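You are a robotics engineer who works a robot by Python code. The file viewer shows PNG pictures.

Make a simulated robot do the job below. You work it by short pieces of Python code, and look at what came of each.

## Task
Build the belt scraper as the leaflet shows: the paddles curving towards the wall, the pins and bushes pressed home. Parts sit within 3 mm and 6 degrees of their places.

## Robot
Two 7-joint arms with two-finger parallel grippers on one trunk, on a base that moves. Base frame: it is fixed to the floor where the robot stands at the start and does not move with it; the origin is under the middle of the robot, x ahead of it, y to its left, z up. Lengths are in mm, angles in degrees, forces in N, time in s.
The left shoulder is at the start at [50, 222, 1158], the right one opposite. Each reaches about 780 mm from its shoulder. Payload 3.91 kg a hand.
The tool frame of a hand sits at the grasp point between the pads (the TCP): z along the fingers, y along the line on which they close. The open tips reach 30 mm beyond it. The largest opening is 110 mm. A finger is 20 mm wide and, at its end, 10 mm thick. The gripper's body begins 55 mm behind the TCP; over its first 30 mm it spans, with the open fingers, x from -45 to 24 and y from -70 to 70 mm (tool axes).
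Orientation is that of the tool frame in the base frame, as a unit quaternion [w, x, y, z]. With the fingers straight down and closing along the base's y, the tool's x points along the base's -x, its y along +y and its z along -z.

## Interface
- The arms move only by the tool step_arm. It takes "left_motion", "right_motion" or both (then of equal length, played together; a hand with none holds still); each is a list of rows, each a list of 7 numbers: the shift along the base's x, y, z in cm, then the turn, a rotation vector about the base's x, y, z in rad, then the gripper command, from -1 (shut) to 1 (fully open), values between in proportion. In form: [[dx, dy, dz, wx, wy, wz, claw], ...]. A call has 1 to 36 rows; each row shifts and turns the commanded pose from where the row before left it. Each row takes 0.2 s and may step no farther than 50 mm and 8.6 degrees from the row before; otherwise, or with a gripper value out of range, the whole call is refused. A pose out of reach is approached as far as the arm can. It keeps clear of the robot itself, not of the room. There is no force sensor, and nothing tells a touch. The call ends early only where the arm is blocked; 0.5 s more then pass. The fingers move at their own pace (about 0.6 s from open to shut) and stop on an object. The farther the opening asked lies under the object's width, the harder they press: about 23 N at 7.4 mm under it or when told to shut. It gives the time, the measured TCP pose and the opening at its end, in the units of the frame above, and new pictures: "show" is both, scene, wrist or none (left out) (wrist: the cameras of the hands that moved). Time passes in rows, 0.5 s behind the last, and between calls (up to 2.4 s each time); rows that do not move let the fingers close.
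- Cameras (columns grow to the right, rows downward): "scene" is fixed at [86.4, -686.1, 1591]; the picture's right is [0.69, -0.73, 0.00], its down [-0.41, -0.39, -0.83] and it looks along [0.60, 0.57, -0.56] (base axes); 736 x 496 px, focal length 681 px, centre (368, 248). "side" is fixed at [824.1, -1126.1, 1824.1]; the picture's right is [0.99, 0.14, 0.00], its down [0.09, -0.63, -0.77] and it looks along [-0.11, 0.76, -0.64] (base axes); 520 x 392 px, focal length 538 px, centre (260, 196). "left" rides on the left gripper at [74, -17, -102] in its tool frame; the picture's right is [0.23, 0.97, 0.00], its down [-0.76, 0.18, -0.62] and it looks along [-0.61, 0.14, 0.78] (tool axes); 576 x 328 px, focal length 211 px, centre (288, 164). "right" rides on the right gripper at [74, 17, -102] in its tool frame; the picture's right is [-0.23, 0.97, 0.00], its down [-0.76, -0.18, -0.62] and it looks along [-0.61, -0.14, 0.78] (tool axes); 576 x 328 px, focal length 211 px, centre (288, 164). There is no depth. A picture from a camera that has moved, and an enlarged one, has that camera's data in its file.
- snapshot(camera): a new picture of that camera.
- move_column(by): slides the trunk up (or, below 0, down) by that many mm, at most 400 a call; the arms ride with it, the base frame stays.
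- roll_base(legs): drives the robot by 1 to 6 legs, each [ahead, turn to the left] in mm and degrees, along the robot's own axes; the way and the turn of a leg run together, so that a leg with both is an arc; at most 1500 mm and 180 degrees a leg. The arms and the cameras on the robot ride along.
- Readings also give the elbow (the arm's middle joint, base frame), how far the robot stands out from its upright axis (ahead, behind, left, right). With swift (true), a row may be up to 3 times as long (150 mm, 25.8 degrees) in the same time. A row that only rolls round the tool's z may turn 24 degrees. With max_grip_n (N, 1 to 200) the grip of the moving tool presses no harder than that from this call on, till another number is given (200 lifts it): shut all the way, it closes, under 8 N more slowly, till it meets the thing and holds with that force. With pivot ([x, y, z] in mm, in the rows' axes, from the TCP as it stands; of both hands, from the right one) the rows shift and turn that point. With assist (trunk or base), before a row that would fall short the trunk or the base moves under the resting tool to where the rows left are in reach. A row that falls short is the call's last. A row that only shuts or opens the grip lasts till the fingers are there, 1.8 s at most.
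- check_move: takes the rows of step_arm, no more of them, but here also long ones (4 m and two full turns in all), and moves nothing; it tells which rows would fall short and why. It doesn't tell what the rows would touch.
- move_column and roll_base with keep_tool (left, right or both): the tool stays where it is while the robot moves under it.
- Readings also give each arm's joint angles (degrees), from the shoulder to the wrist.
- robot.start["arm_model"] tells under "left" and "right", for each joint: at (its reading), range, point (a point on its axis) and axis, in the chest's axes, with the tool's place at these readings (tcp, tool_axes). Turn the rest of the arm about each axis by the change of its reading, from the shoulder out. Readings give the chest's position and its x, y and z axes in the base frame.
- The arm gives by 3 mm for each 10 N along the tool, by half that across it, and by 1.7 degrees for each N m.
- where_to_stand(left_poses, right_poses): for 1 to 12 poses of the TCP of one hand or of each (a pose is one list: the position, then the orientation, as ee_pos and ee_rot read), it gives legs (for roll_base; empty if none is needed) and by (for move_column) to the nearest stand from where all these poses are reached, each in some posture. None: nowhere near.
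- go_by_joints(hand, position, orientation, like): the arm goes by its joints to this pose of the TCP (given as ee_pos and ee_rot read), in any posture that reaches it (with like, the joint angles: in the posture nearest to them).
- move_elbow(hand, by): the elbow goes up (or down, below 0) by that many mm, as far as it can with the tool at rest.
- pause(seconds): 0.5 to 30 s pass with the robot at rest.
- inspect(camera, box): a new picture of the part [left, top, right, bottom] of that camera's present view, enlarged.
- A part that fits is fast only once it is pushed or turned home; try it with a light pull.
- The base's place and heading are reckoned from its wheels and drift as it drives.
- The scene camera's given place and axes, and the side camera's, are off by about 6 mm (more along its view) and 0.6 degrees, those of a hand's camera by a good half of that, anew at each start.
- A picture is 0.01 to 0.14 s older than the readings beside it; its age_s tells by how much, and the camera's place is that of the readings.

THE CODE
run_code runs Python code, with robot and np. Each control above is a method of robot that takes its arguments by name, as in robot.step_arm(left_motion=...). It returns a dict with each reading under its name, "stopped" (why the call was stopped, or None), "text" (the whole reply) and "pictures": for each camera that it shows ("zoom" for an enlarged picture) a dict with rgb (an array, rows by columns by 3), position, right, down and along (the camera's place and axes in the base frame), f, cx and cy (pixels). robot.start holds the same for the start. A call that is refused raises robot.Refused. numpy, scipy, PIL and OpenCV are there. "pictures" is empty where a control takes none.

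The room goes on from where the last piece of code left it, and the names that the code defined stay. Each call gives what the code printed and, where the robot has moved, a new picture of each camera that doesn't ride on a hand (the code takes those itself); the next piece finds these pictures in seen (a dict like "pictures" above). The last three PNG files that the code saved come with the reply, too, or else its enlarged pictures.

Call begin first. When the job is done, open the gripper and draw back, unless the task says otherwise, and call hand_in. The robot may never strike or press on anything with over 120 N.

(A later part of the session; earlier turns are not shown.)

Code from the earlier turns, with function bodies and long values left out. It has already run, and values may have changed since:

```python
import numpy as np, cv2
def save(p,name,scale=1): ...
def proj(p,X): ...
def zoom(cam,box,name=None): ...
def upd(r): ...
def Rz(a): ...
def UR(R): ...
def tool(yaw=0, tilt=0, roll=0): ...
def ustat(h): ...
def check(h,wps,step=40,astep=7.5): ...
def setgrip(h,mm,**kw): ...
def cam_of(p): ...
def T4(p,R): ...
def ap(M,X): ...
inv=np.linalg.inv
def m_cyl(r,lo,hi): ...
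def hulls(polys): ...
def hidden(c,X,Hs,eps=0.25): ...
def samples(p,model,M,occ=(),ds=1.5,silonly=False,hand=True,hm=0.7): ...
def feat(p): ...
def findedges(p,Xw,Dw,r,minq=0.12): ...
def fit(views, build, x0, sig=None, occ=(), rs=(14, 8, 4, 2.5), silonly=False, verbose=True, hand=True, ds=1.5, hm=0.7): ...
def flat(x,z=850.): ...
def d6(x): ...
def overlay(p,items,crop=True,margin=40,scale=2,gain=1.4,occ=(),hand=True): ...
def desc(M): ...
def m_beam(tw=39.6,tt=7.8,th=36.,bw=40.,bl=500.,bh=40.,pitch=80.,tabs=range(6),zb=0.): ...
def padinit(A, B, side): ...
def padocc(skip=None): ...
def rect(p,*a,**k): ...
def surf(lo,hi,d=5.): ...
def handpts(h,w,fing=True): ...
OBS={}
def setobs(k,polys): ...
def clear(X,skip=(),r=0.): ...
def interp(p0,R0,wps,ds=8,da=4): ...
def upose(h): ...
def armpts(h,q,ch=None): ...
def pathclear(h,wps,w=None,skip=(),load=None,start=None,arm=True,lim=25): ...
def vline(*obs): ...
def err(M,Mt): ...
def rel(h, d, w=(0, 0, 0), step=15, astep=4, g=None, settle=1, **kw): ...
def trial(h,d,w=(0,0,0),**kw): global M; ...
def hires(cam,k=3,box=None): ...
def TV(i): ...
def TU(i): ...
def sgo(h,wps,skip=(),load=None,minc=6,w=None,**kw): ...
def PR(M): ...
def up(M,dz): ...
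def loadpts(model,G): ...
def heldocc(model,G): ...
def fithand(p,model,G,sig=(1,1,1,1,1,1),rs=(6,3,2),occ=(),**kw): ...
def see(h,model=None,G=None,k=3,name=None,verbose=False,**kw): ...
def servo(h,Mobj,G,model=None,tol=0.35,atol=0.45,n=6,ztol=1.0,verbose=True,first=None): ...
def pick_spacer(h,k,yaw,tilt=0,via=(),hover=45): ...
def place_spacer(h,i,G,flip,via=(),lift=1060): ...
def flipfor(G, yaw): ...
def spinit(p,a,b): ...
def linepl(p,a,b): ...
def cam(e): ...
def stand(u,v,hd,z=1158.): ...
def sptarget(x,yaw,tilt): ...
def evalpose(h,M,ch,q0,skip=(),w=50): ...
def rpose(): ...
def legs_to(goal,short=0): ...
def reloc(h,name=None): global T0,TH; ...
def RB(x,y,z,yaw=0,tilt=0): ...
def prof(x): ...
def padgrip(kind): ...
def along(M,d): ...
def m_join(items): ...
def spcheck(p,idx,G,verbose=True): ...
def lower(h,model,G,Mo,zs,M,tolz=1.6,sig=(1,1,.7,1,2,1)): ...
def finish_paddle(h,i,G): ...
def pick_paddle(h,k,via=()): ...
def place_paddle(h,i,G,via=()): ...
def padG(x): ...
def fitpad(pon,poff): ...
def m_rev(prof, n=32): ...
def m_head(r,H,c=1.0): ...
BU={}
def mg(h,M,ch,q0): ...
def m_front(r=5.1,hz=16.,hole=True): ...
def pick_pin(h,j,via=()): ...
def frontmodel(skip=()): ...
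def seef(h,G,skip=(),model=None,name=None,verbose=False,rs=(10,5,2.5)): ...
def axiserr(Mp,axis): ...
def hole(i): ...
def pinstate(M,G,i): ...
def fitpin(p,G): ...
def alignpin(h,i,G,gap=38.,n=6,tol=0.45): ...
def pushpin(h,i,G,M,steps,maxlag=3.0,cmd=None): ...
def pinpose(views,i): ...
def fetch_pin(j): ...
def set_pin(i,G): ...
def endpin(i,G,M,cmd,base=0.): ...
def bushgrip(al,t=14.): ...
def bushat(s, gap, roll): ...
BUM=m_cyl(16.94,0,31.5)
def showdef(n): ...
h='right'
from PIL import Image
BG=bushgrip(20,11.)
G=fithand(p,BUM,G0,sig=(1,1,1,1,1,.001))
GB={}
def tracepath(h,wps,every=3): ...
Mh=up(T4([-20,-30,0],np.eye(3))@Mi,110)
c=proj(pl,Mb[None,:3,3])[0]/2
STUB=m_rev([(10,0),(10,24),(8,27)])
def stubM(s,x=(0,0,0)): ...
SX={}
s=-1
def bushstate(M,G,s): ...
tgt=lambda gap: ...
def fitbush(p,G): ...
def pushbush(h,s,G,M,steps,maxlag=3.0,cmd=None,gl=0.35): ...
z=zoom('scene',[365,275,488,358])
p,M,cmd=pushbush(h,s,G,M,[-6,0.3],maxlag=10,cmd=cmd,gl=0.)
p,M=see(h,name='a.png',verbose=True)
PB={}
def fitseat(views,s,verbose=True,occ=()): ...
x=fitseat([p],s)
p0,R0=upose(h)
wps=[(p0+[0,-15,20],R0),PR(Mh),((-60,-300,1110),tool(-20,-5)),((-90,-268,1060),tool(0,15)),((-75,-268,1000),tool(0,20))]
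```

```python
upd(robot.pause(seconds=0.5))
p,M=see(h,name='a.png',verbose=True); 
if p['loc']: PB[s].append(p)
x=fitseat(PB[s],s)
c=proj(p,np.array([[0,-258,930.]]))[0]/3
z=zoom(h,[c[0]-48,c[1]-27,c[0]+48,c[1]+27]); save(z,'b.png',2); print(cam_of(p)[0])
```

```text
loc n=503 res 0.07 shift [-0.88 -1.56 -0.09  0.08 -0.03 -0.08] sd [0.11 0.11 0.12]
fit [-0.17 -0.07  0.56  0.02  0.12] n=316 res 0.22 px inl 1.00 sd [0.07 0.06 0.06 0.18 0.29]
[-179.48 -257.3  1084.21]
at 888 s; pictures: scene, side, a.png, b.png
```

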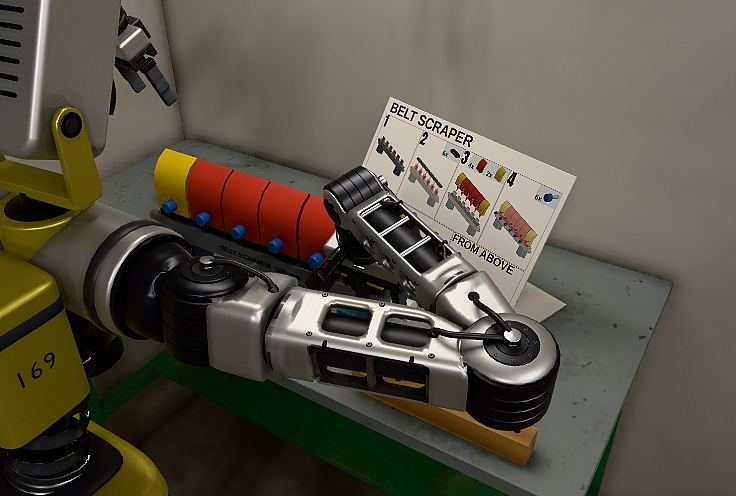

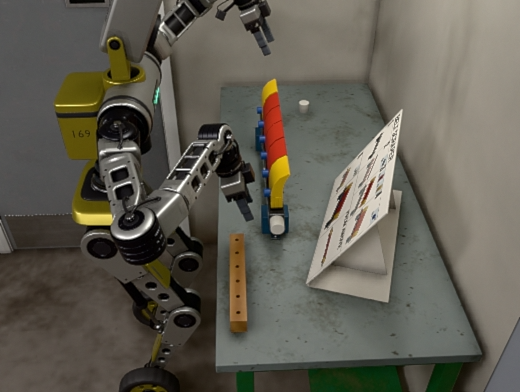

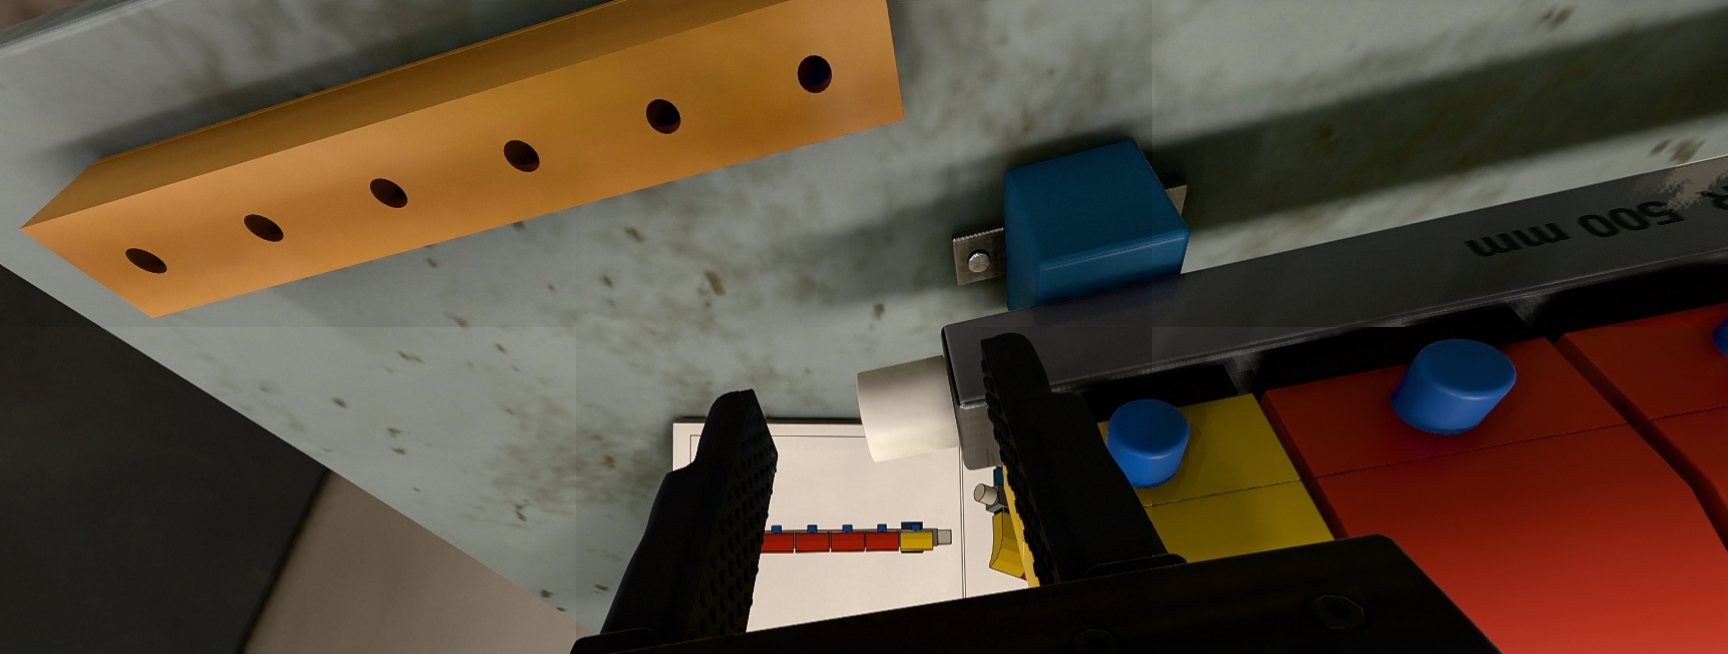

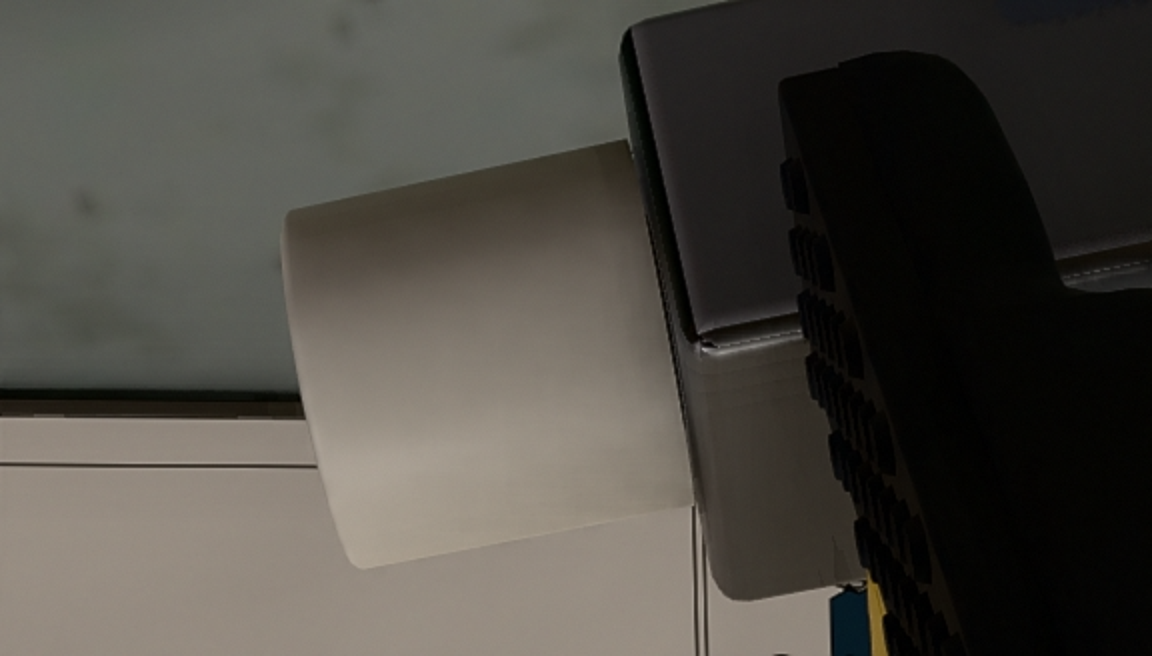

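```python
showdef('go'); showdef('pathrows')
try: sgo('right',[((-75,-275,1070),tool(5,10)),((-37,-275,1128),tool(11,0))])
except RuntimeError as e: print(e)
h='left'; s=1
for yaw in (20,0,-20):
    Mo=T4([144.09,409.33,850],Rz(yaw)); Mt=Mo@BG
    wps=[((60,340,1170),tool(yaw/2,20)),PR(up(Mt,150)),PR(up(Mt,45))]
    print(yaw,tracepath(h,wps),pathclear(h,wps+[PR(Mt)],w=55,lim=80),check(h,wps+[PR(Mt)])['text'][:200])
```

```text
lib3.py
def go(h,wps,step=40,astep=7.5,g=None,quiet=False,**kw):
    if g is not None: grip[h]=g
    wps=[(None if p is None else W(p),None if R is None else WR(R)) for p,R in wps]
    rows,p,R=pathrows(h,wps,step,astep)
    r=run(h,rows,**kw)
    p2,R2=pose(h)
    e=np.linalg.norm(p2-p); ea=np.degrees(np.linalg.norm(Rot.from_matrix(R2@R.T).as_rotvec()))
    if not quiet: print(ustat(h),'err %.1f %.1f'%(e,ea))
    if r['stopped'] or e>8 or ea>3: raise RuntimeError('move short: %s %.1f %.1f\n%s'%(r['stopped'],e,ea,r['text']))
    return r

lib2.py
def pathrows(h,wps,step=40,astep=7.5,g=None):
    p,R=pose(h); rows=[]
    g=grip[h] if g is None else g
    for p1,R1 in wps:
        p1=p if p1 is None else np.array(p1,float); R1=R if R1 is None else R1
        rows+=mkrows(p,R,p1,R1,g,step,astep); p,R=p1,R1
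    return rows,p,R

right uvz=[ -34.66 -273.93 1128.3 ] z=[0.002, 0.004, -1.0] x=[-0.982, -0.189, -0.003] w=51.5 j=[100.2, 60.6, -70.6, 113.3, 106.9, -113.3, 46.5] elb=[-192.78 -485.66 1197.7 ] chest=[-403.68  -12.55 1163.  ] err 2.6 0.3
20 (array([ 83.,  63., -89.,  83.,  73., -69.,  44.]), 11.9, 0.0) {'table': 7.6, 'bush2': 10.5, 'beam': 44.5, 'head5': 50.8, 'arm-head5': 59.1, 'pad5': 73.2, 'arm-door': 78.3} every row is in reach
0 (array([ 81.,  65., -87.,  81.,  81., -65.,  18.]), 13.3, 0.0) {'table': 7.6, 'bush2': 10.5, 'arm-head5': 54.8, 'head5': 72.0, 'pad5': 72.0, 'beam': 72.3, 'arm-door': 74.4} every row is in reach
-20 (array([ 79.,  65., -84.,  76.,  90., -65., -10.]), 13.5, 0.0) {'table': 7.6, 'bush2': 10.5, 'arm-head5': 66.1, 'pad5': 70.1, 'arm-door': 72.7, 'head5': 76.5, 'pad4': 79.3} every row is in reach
at 889 s; pictures: scene, side
```

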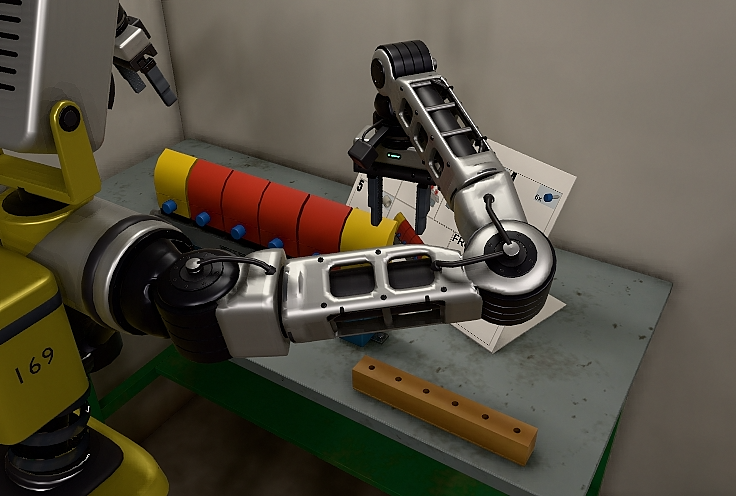

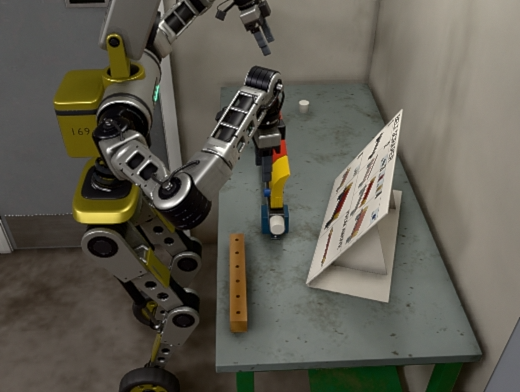

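```python
Mo=T4([144.09,409.33,850],Rz(0)); Mt=Mo@BG
setgrip(h,55)
sgo(h,[((60,340,1170),tool(0,20)),PR(up(Mt,150)),PR(up(Mt,45))])
p,M=see(h,name='a.png',verbose=True)
x=fit([p],lambda x,p:(BUM,T4([x[0],x[1],850],np.eye(3))),BU[2][:2],sig=(3,3),rs=(10,5,2.5),silonly=True)
Mo=T4([x[0],x[1],850],Rz(0)); Mt=Mo@BG
print(err(M,Mt))
```

```text
left width 54.7
clear {'bush2': 21.1}
left uvz=[134.65 406.93 935.1 ] z=[0.34, -0.004, -0.94] x=[-0.94, -0.002, -0.34] w=54.7 j=[81.1, 64.7, -86.5, 81.4, 81.1, -65.8, 18.0] elb=[-208.98  470.35 1139.6 ] chest=[-403.52  -12.79 1161.7 ] err 2.7 0.3
loc n=297 res 0.08 shift [-0.04  0.45  0.32  0.05  0.06 -0.09] sd [0.1  0.12 0.1 ]
fit [144.05 409.3 ] n=86 res 0.18 px inl 1.00 sd [0.08 0.05]
(array([  0.39,   2.61, -45.74]), array([ 0.24, -0.01,  0.06]))
at 893 s; pictures: scene, side, a.png
```

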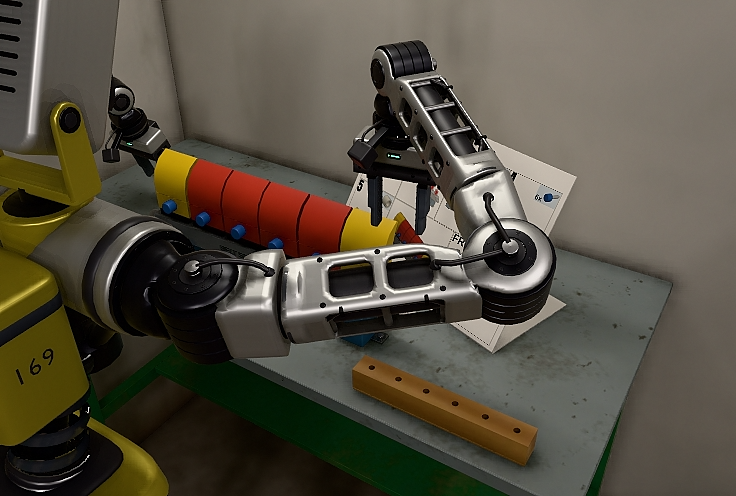

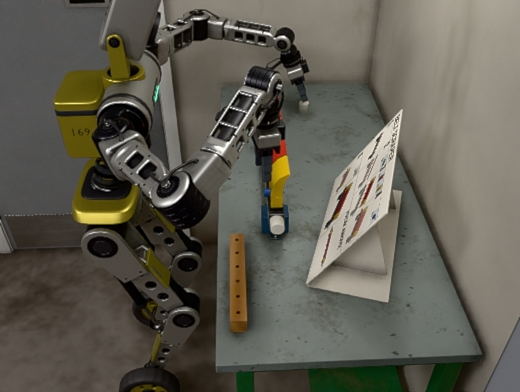

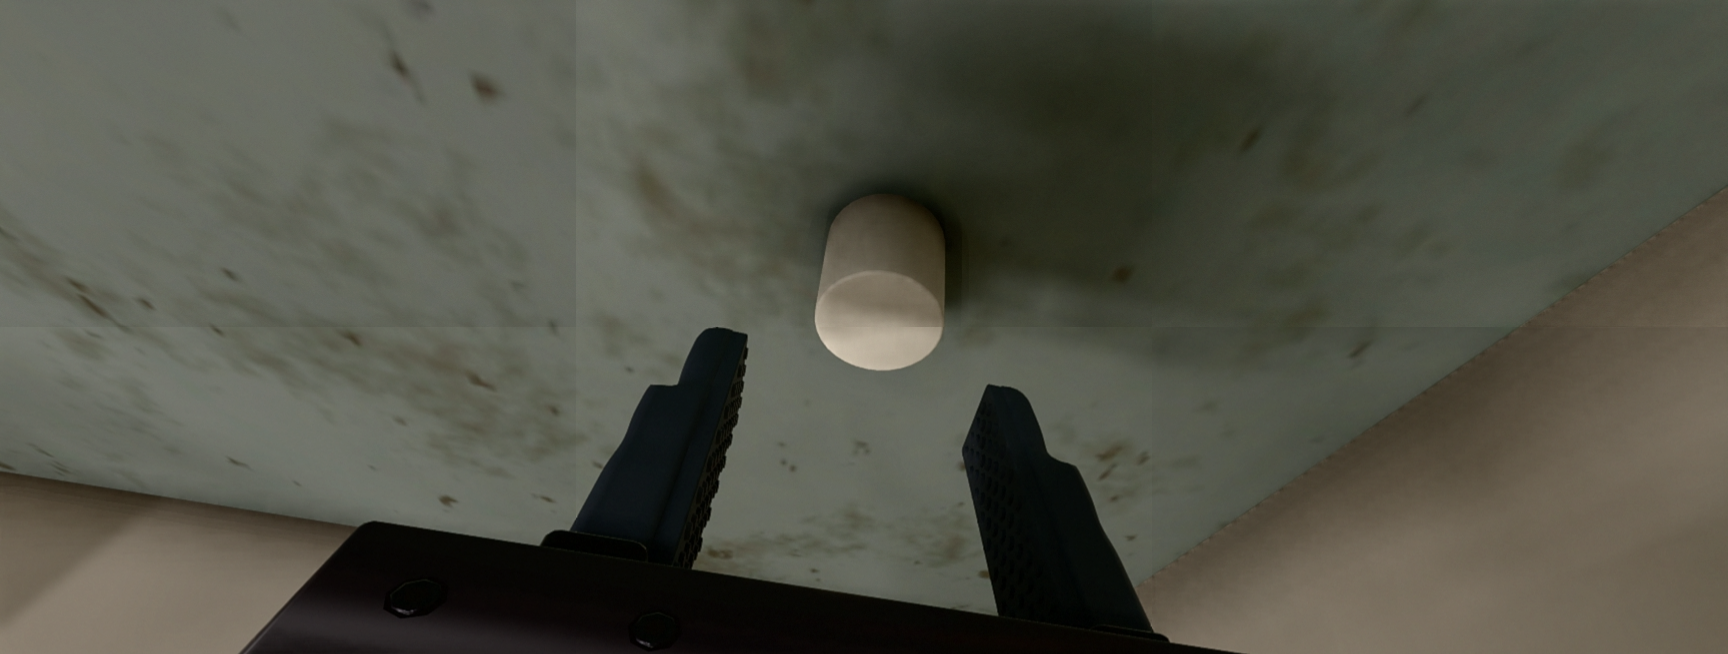

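```python
d,w=err(M,up(Mt,20)); rel(h,d,w)
p,M=see(h); d,w=err(M,Mt); print(d,w)
rel(h,d*[0.8,0.8,1],w*0.6,step=8)
p,M=see(h); d,w=err(M,Mt); print(d,w)
if np.abs(d).max()>0.8:
    rel(h,d*0.7); p,M=see(h); d,w=err(M,Mt); print(d,w)
assert np.abs(d).max()<1.3
setgrip(h,38); setgrip(h,0)
p,M=see(h,BUM,inv(BG))
G0=inv(M)@Mo; print(fitbush(p,G0))
rel(h,[0,0,25],step=8)
p,M=see(h,BUM,G0,name='a.png'); x=fitbush(p,G0); print(x); G=G0@d6(x*[1,1,1,0.5,0.5,0]); GB[h]=G.copy()
Image.fromarray(overlay(p,[(BUM,M@G)],margin=80,scale=3)).save('b.png')
print(ustat(h)); print(desc(M@G))
OBS.pop('bush2',None); L=loadpts(BUM,G)
Mi=bushat(1,48,0)@inv(G); Mh=up(T4([10,30,0],np.eye(3))@Mi,110)
wps=[(M[:3,3]+[0,0,120],tool(0,15)),((80,390,1080),tool(40,-20)),PR(Mh),PR(Mi)]
print(tracepath(h,wps),pathclear(h,wps,load=L,lim=80),check(h,wps)['text'][:300])
```

```text
[ -0.45  -0.34 -19.24] [0.25 0.01 0.07]
[0.29 1.27 0.12] [-0.45  0.19  0.04]
[ 0.04 -0.15  0.12] [-0.45  0.19  0.03]
left width 37.8
left width 32.6
[-0.22  0.33  0.34  0.08 -0.26  0.  ]
[-0.3   0.28  0.41 -0.04 -0.31 -0.  ]
left uvz=[133.63 411.01 914.5 ] z=[0.345, 0.007, -0.939] x=[-0.939, 0.002, -0.345] w=32.5 j=[78.0, 64.3, -86.0, 80.5, 79.5, -63.2, 18.0] elb=[-212.9  469.6 1131.5] chest=[-403.5   -12.69 1161.6 ]
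p=[143.85, 410.32, 874.99] rv=[-0.03, -0.17, 0.02]
(array([ 68.,  74., -92.,  73., 162., -83.,  67.]), 2.0, 0.0) {'beam': 18.3, 'table': 34.3, 'head5': 41.2, 'wallL': 43.2, 'arm-wallL': 44.8, 'arm-door': 54.3, 'pad5': 59.7, 'arm-head5': 63.2} every row is in reach
at 901 s; pictures: scene, side, a.png, b.png
```

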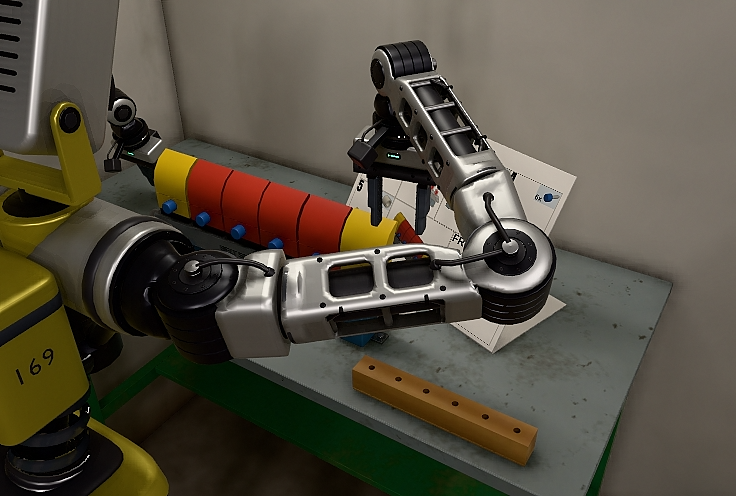

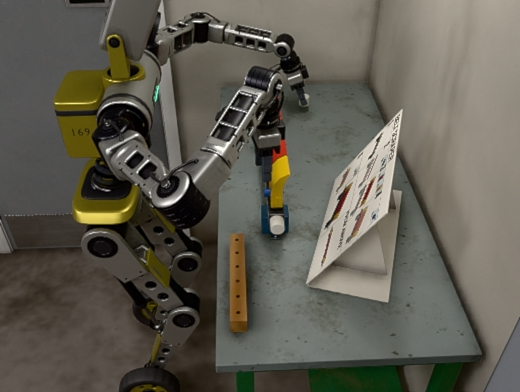

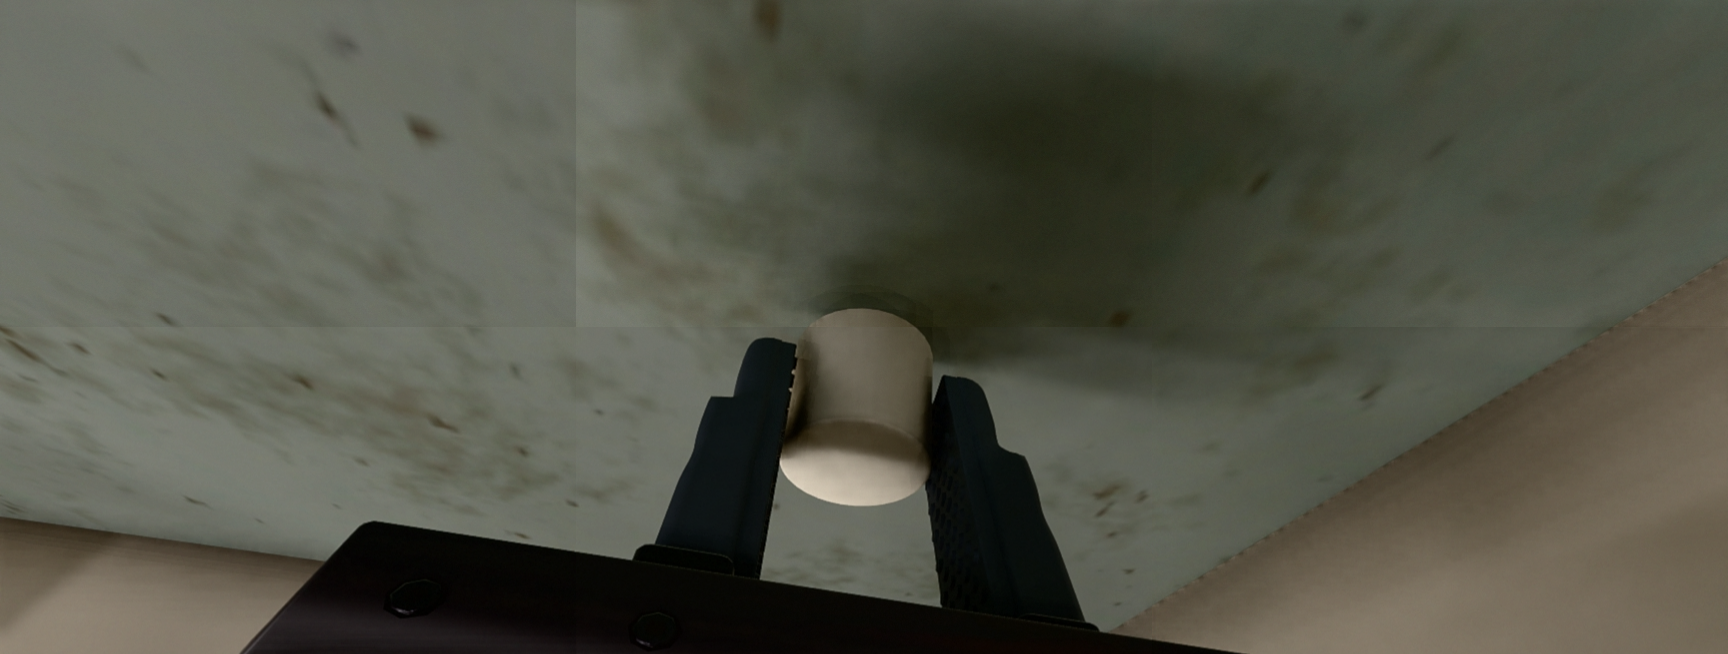

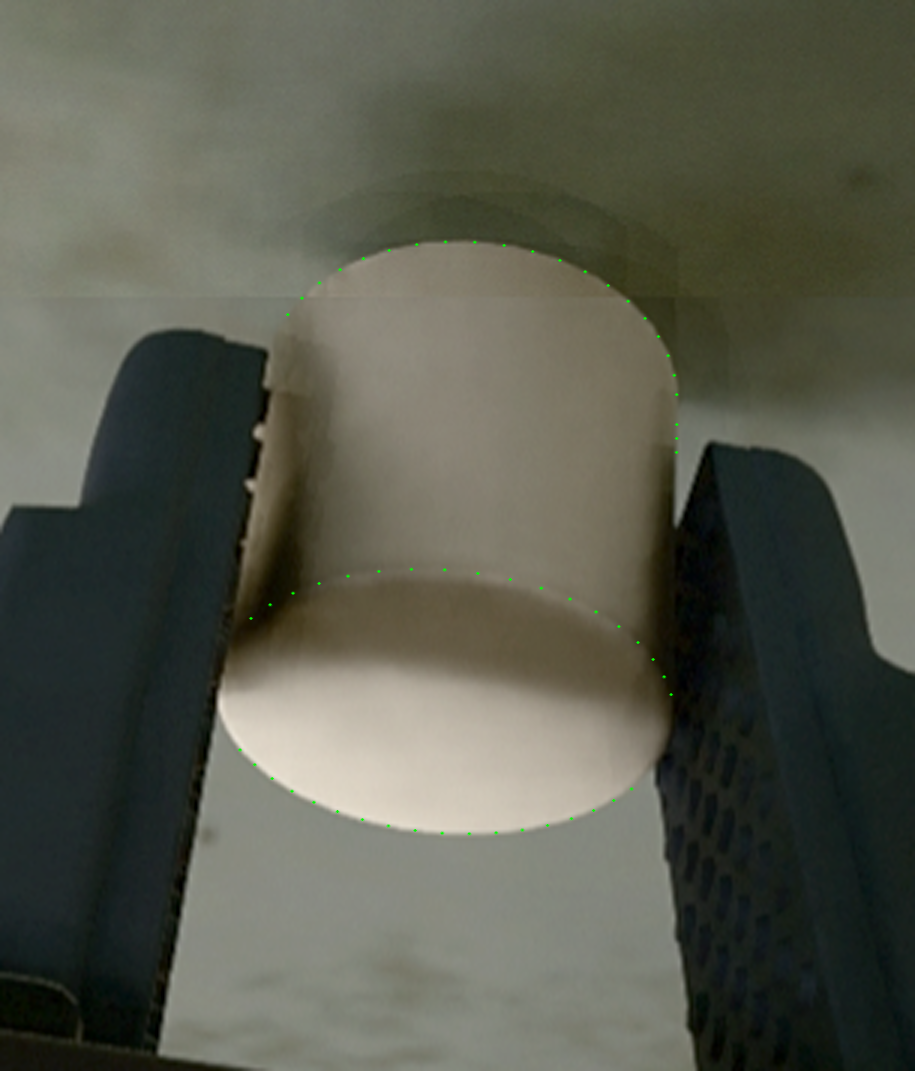

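```python
Mh=up(T4([10,5,0],np.eye(3))@Mi,100)
wps=[(M[:3,3]+[0,-10,120],tool(0,15)),((80,370,1070),tool(40,-20)),PR(Mh)]
print(tracepath(h,wps),pathclear(h,wps,load=L,lim=80))
sgo(h,wps,load=L,step=30,astep=6)
p,M=see(h,BUM,G,name='a.png',verbose=True); print(fitbush(p,G)); print(err(M,Mh))
```

```text
(array([ 79.,  78., -87.,  77., 159., -88.,  82.]), 2.0, 0.0) {'table': 34.3, 'head5': 43.6, 'arm-door': 53.7, 'arm-head5': 62.8, 'beam': 63.0, 'pad5': 64.7, 'arm-wallL': 67.6, 'wallL': 68.2}
left uvz=[  11.07  342.28 1040.6 ] z=[-0.002, -0.94, -0.341] x=[0.001, -0.341, 0.94] w=32.5 j=[73.5, 77.3, -79.3, 76.7, 157.7, -89.1, 84.0] elb=[-274.67  496.36 1138.9 ] chest=[-404.05  -12.38 1157.3 ] err 1.2 0.4
loc n=689 res 0.07 shift [-0.88 -1.08 -0.01  0.04 -0.11 -0.04] sd [0.13 0.07 0.11]
[-0.1  -0.01  0.11  0.07 -0.5  -0.  ]
(array([-1.7 ,  0.72, -0.94]), array([-0.11, -0.07, -0.15]))
at 906 s; pictures: scene, side, a.png
```

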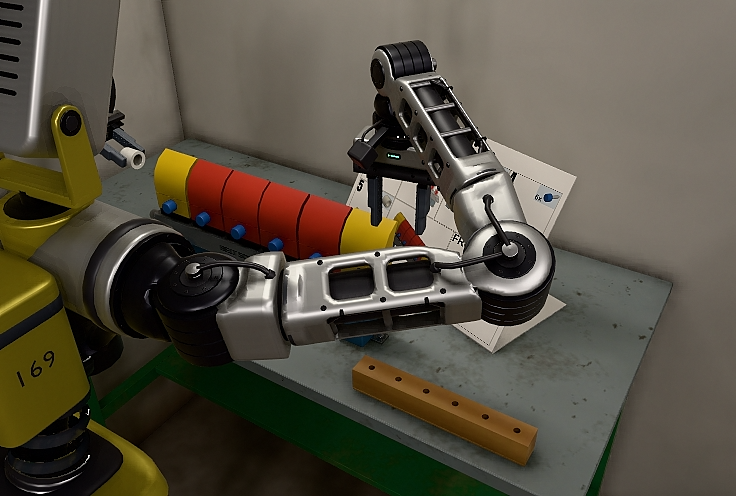

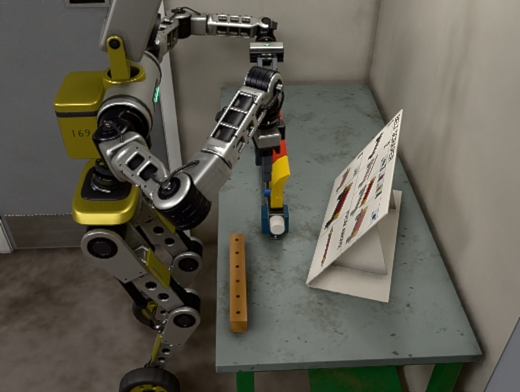

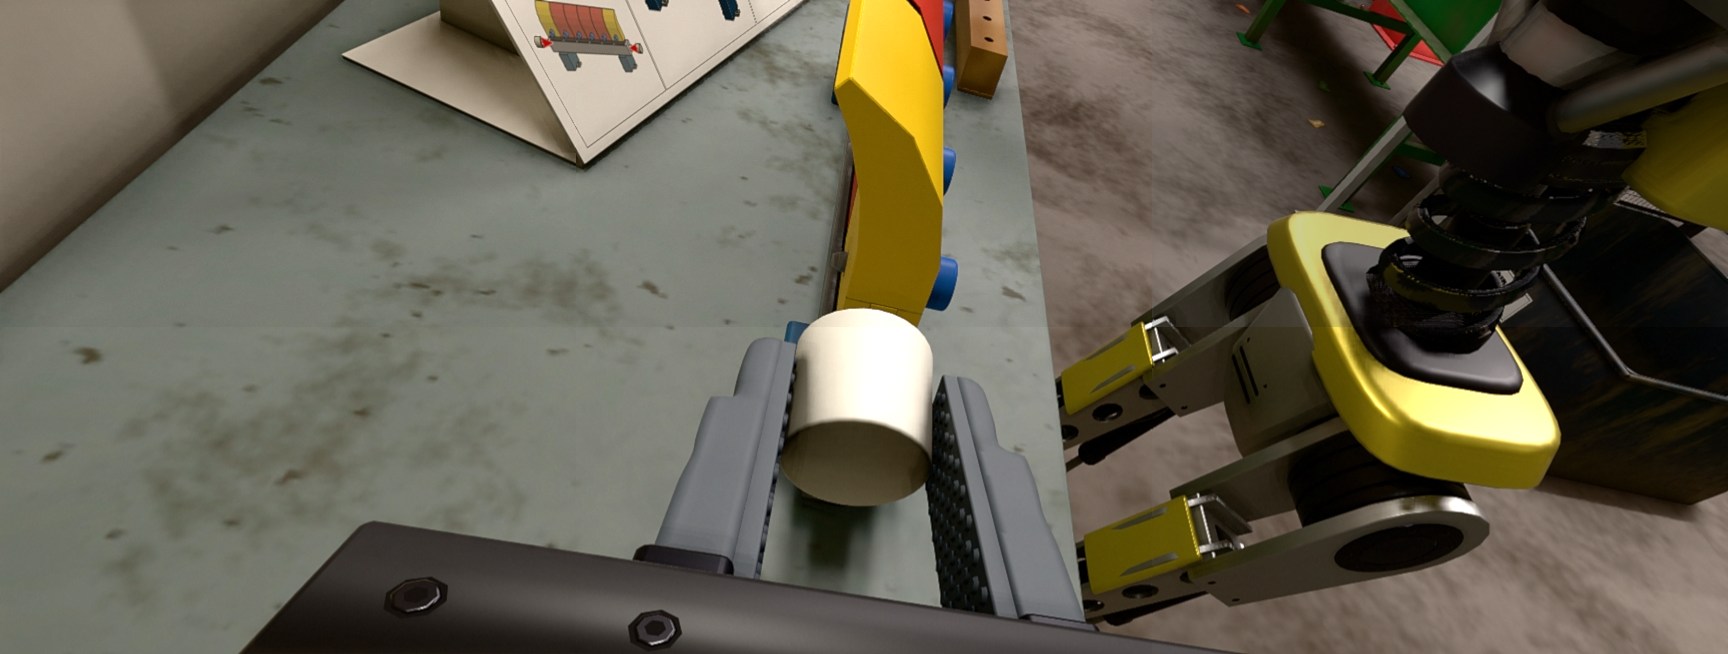

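```python
robot.move_elbow(hand='left',by=-18); upd(robot.pause(seconds=0.5)); print(ustat(h))
print(pathclear(h,[PR(up(Mi,50)),PR(Mi)],load=L,lim=80))
sgo(h,[PR(up(Mi,50)),PR(Mi)],load=L,step=25)
p,M=see(h,BUM,G,name='a.png',verbose=True)
print(bushstate(M,G,s))
x=fit([p],lambda x,p:(STUB,stubM(1,x)),np.zeros(3),sig=(1,1,1),occ=heldocc(BUM,G),rs=(5,3,2),ds=1.)
Image.fromarray(overlay(p,[(STUB,stubM(1)),(BUM,M@G)],margin=60,scale=3)).save('b.png')
```

```text
left uvz=[  12.1   341.27 1041.3 ] z=[-0.007, -0.938, -0.346] x=[0.0, -0.346, 0.938] w=32.5 j=[63.8, 76.6, -66.6, 76.9, 154.6, -90.1, 86.4] elb=[-272.25  496.19 1125.8 ] chest=[-402.93  -11.89 1155.4 ]
{'beam': 18.3, 'head5': 38.5, 'arm-door': 53.1, 'pad5': 59.7, 'table': 63.1, 'arm-wallL': 69.2, 'wallL': 69.7}
clear {'beam': 18.3}
left uvz=[ -1.65 338.29 937.3 ] z=[-0.006, -0.942, -0.336] x=[-0.007, -0.336, 0.942] w=32.5 j=[51.5, 73.6, -69.8, 73.3, 155.5, -85.2, 71.1] elb=[-273.8   490.48 1097.7 ] chest=[-402.93  -11.89 1155.4 ] err 3.5 0.4
loc n=316 res 0.07 shift [-1.97 -1.7  -0.33 -0.08 -0.06 -0.05] sd [0.2  0.11 0.1 ]
{'gap': np.float64(48.040001493888724), 'mouth': array([ 1.38, -0.  ,  1.86]), 'end': array([ 1.42, -0.  ,  1.98]), 'w': array([ 0.21,  0.  , -0.08])}
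fit [0.17 0.44 0.42] n=64 res 0.16 px inl 0.97 sd [0.07 0.5  0.37]
at 910 s; pictures: scene, side, a.png, b.png
```

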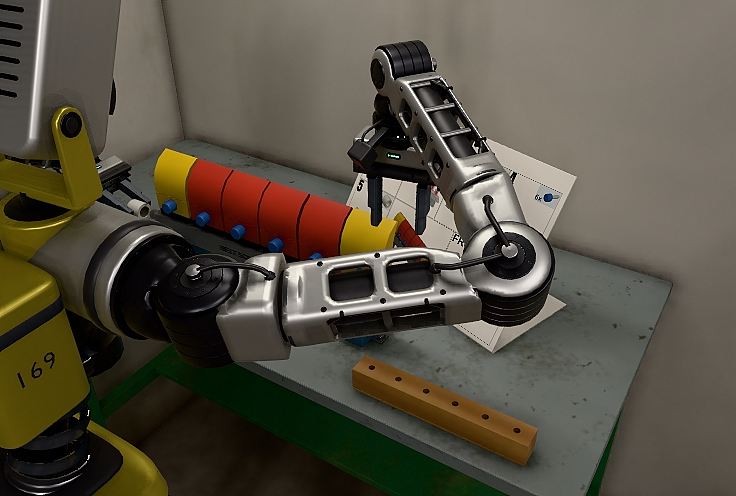

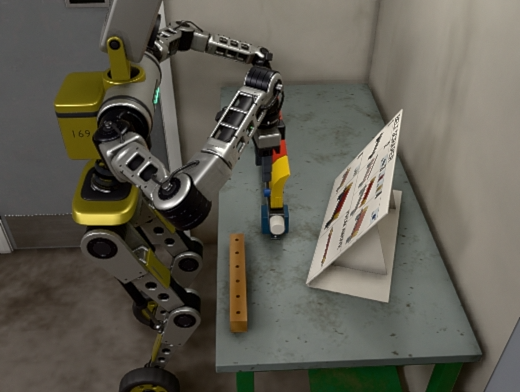

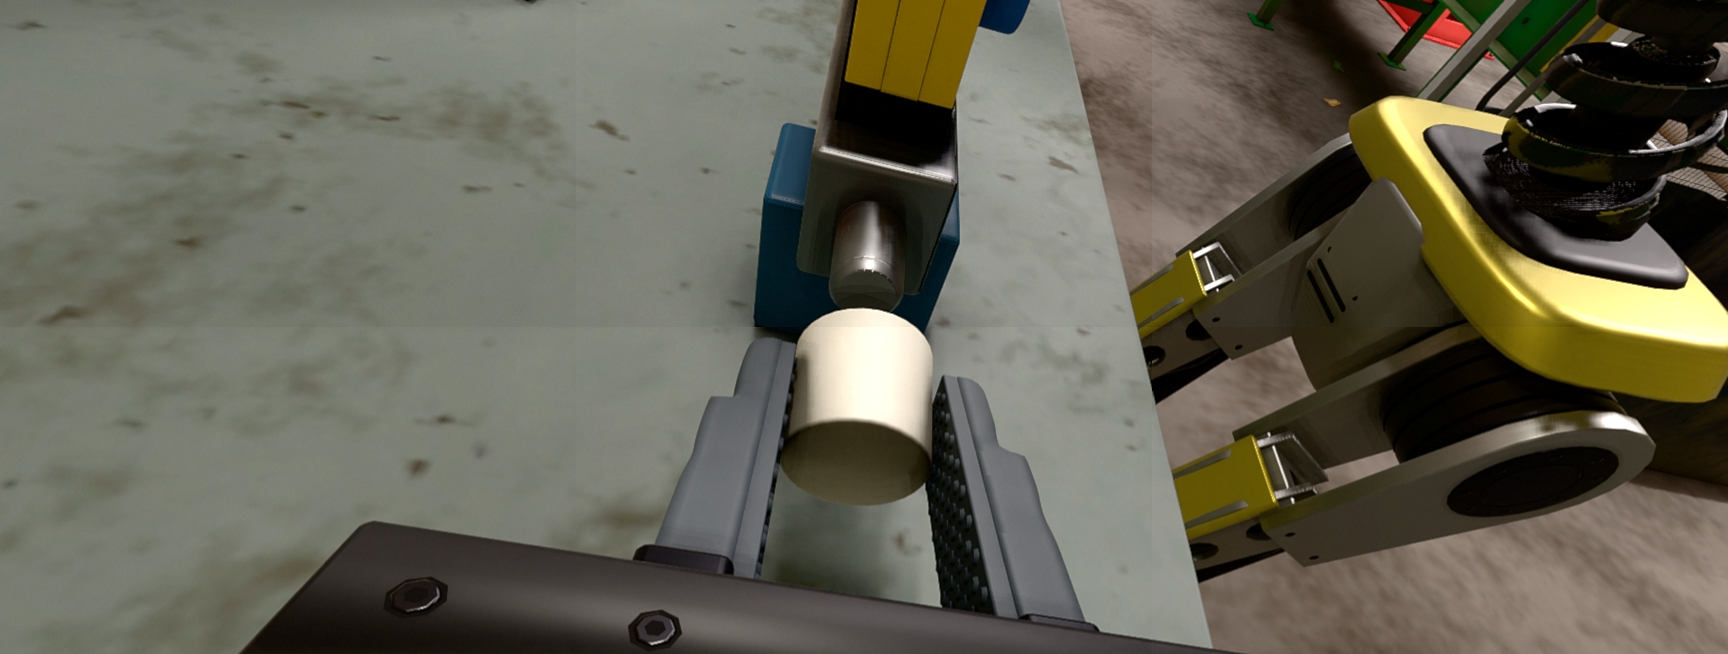

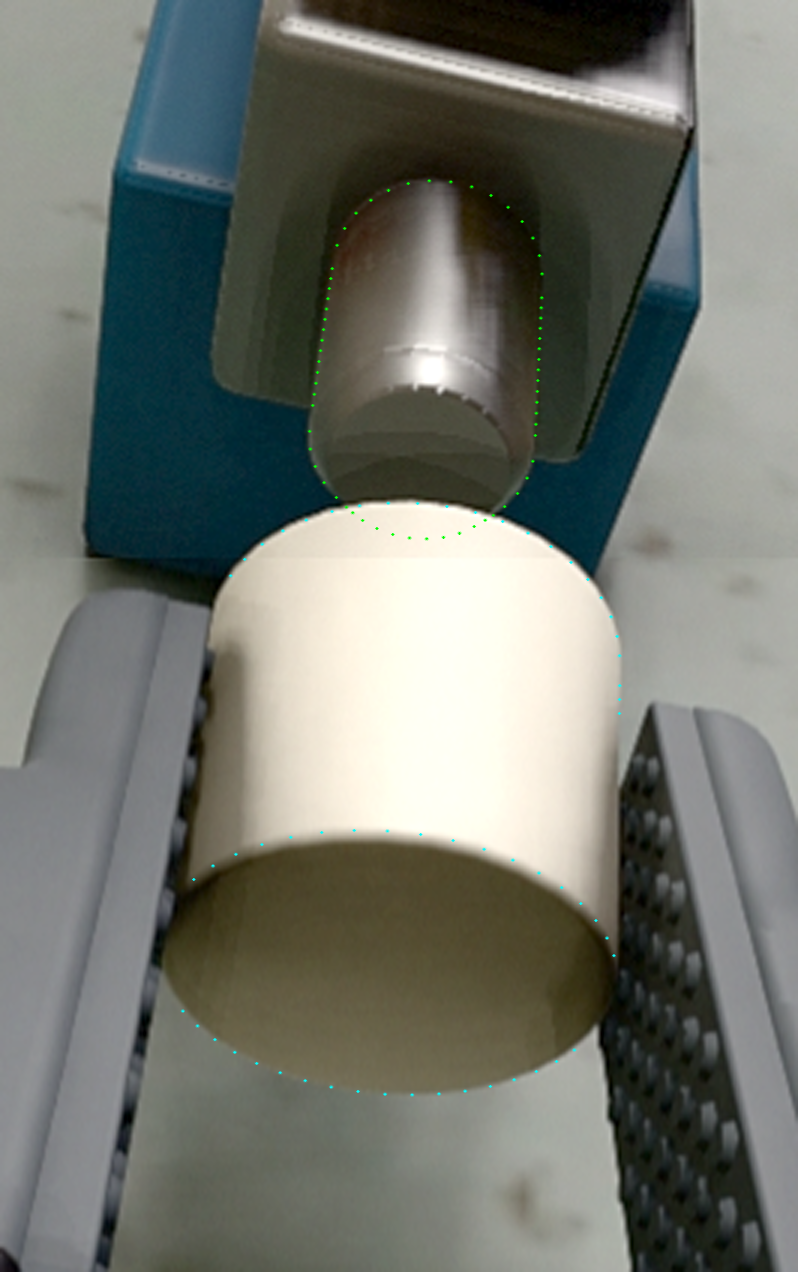

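```python
SX[1]=np.array([0.12,0,0.25])
d,w=err(M@G,tgt(34)); rel(h,d,step=5)
p,M=servo(h,tgt(30.5),G,BUM,tol=0.4,ztol=0.4,n=5)
b=bushstate(M,G,s); print(b); assert np.abs(b['mouth']).max()<0.9
p,M,cmd=pushbush(h,s,G,M,[27,24,21,18,14,10,7],maxlag=2.)
z=zoom('scene',[100,170,223,253]); save(z,'b.png'); save(p,'a.png')
```

```text
servo [-0.25 -3.04  0.22] [ 0.23  0.29 -0.12] n 340
  servo [ 0.35 -0.37 -0.74] [ 0.23  0.28 -0.12] n 341
  servo [-0.97  0.09 -0.4 ] [ 0.22  0.29 -0.11] n 344
  servo [-0.   -0.55  0.28] [ 0.21  0.29 -0.13] n 341
  servo [0.17 0.96 0.26] [ 0.2   0.3  -0.12] n 341
{'gap': np.float64(29.537203496390987), 'mouth': array([ 0.17, -0.  ,  0.26]), 'end': array([ 0.24, -0.  ,  0.37]), 'w': array([ 0.2 ,  0.  , -0.12])}
asked 27.0 hand gap 27.45 bush gap 27.48 lat [0.11 0.59] w [ 0.2   0.   -0.12] in hand [-0.1  -0.03  0.03 -0.07 -0.26] w 32.5 n 337
asked 24.0 hand gap 24.29 bush gap 24.37 lat [-0.64 -0.16] w [ 0.23  0.   -0.1 ] in hand [-0.15 -0.03  0.08 -0.03 -0.21] w 32.5 n 343
asked 21.0 hand gap 22.10 bush gap 22.20 lat [-0.18 -0.14] w [ 0.22  0.   -0.12] in hand [-0.19 -0.01  0.1  -0.03 -0.24] w 32.5 n 342
asked 18.0 hand gap 17.99 bush gap 18.17 lat [-0.08  0.08] w [ 0.23  0.   -0.11] in hand [-0.29 -0.01  0.18  0.05 -0.15] w 32.5 n 341
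asked 14.0 hand gap 14.12 bush gap 14.33 lat [-0.22  0.06] w [ 0.23  0.   -0.09] in hand [-0.32 -0.    0.21  0.07 -0.2 ] w 32.5 n 332
asked 10.0 hand gap 10.83 bush gap 11.05 lat [-0.11 -0.23] w [ 0.22  0.   -0.12] in hand [-0.31  0.    0.21  0.07 -0.23] w 32.5 n 338
asked 7.0 hand gap 7.11 bush gap 7.35 lat [-0.13 -0.12] w [ 0.23  0.   -0.11] in hand [-0.33 -0.    0.23  0.05 -0.28] w 32.5 n 335
at 924 s; pictures: scene, side, b.png, a.png
```

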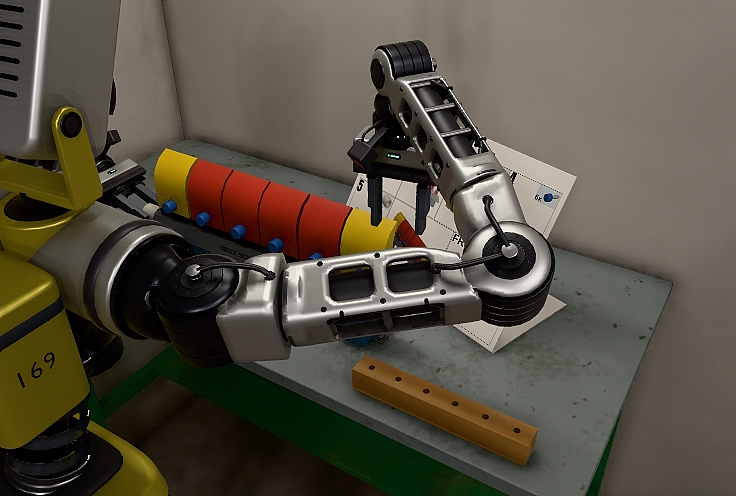

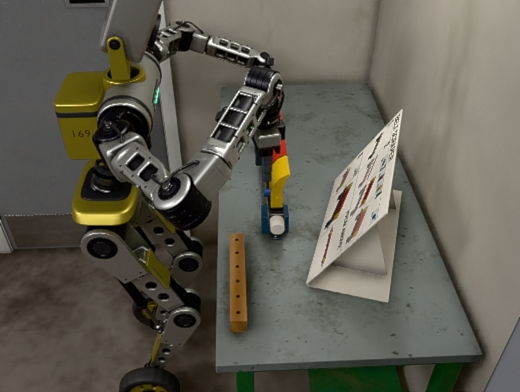

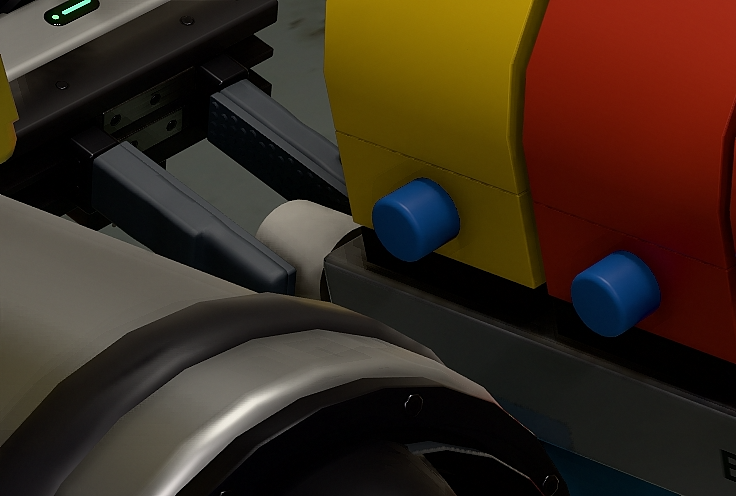

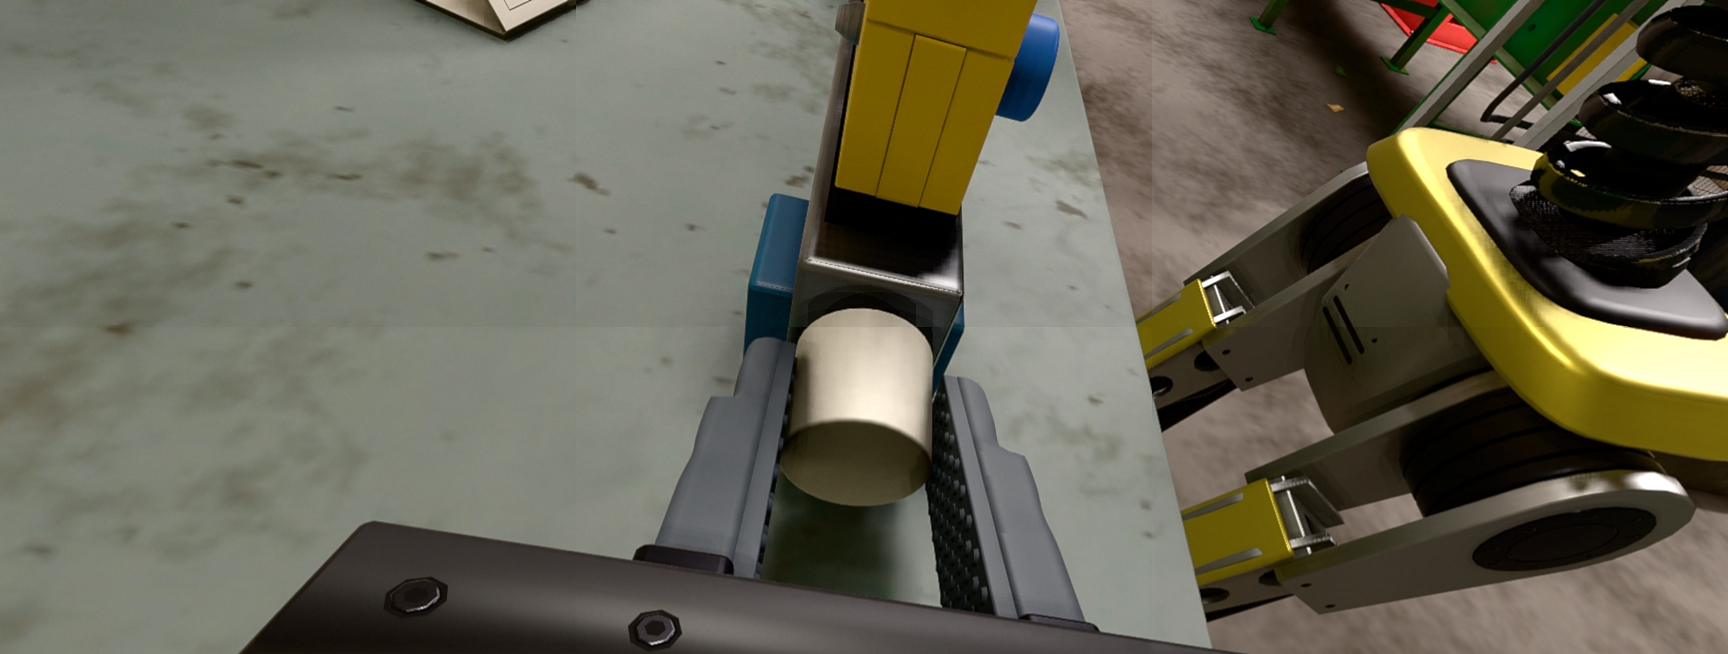

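```python
p,M,cmd=pushbush(h,s,G,M,[5,3,1,-1,-3],maxlag=5.5,cmd=cmd,gl=0.15)
p,M,cmd=pushbush(h,s,G,M,[-5,-7,-8.5],maxlag=10.5,cmd=cmd,gl=0.)
print('pull')
p,M,cmd=pushbush(h,s,G,M,[-2,0.7,2.2,3.4],maxlag=10,cmd=cmd,gl=0.)
save(p,'a.png'); print(cmd)
```

```text
asked 5.0 hand gap 5.44 bush gap 5.66 lat [ 0.25 -0.06] w [ 0.23  0.   -0.11] in hand [-0.29 -0.01  0.22  0.06 -0.29] w 32.5 n 336
asked 3.0 hand gap 2.84 bush gap 3.03 lat [-0.18  0.09] w [ 0.23  0.   -0.12] in hand [-0.25  0.    0.18  0.02 -0.33] w 32.5 n 337
asked 1.0 hand gap 0.53 bush gap 0.70 lat [0.19 0.09] w [ 0.21  0.   -0.13] in hand [-0.18  0.02  0.17  0.05 -0.3 ] w 32.5 n 338
asked -1.0 hand gap 0.84 bush gap 1.03 lat [ 0.03 -0.33] w [ 0.09  0.   -0.17] in hand [-0.1   0.04  0.19  0.06 -0.39] w 32.5 n 343
asked -3.0 hand gap 0.89 bush gap 1.10 lat [-0.01 -0.36] w [ 0.01  0.   -0.19] in hand [-0.13  0.03  0.21  0.06 -0.38] w 32.5 n 346
asked -5.0 hand gap 0.86 bush gap 1.07 lat [-0.01 -0.34] w [-0.03  0.   -0.18] in hand [-0.13  0.04  0.21  0.05 -0.38] w 32.5 n 346
asked -7.0 hand gap 0.83 bush gap 1.03 lat [-0.02 -0.29] w [-0.08  0.   -0.22] in hand [-0.16  0.05  0.2   0.05 -0.36] w 32.5 n 344
asked -8.5 hand gap 0.80 bush gap 1.02 lat [-0.05 -0.25] w [-0.15  0.   -0.31] in hand [-0.17  0.07  0.22  0.04 -0.33] w 32.5 n 346
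pull
asked -2.0 hand gap 0.82 bush gap 1.05 lat [-0.07 -0.26] w [-0.13  0.   -0.28] in hand [-0.19  0.07  0.23  0.05 -0.31] w 32.5 n 346
asked 0.7 hand gap 0.83 bush gap 1.07 lat [-0.05 -0.32] w [ 0.02  0.   -0.19] in hand [-0.19  0.06  0.25  0.04 -0.35] w 32.5 n 342
asked 2.2 hand gap 0.81 bush gap 1.06 lat [-0.04 -0.35] w [ 0.17  0.   -0.14] in hand [-0.12  0.04  0.24  0.05 -0.42] w 32.5 n 342
asked 3.4 hand gap 0.82 bush gap 1.06 lat [-0.04 -0.4 ] w [ 0.2   0.   -0.07] in hand [-0.11  0.02  0.24  0.05 -0.45] w 32.5 n 339
3.4
at 937 s; pictures: scene, side, a.png
```

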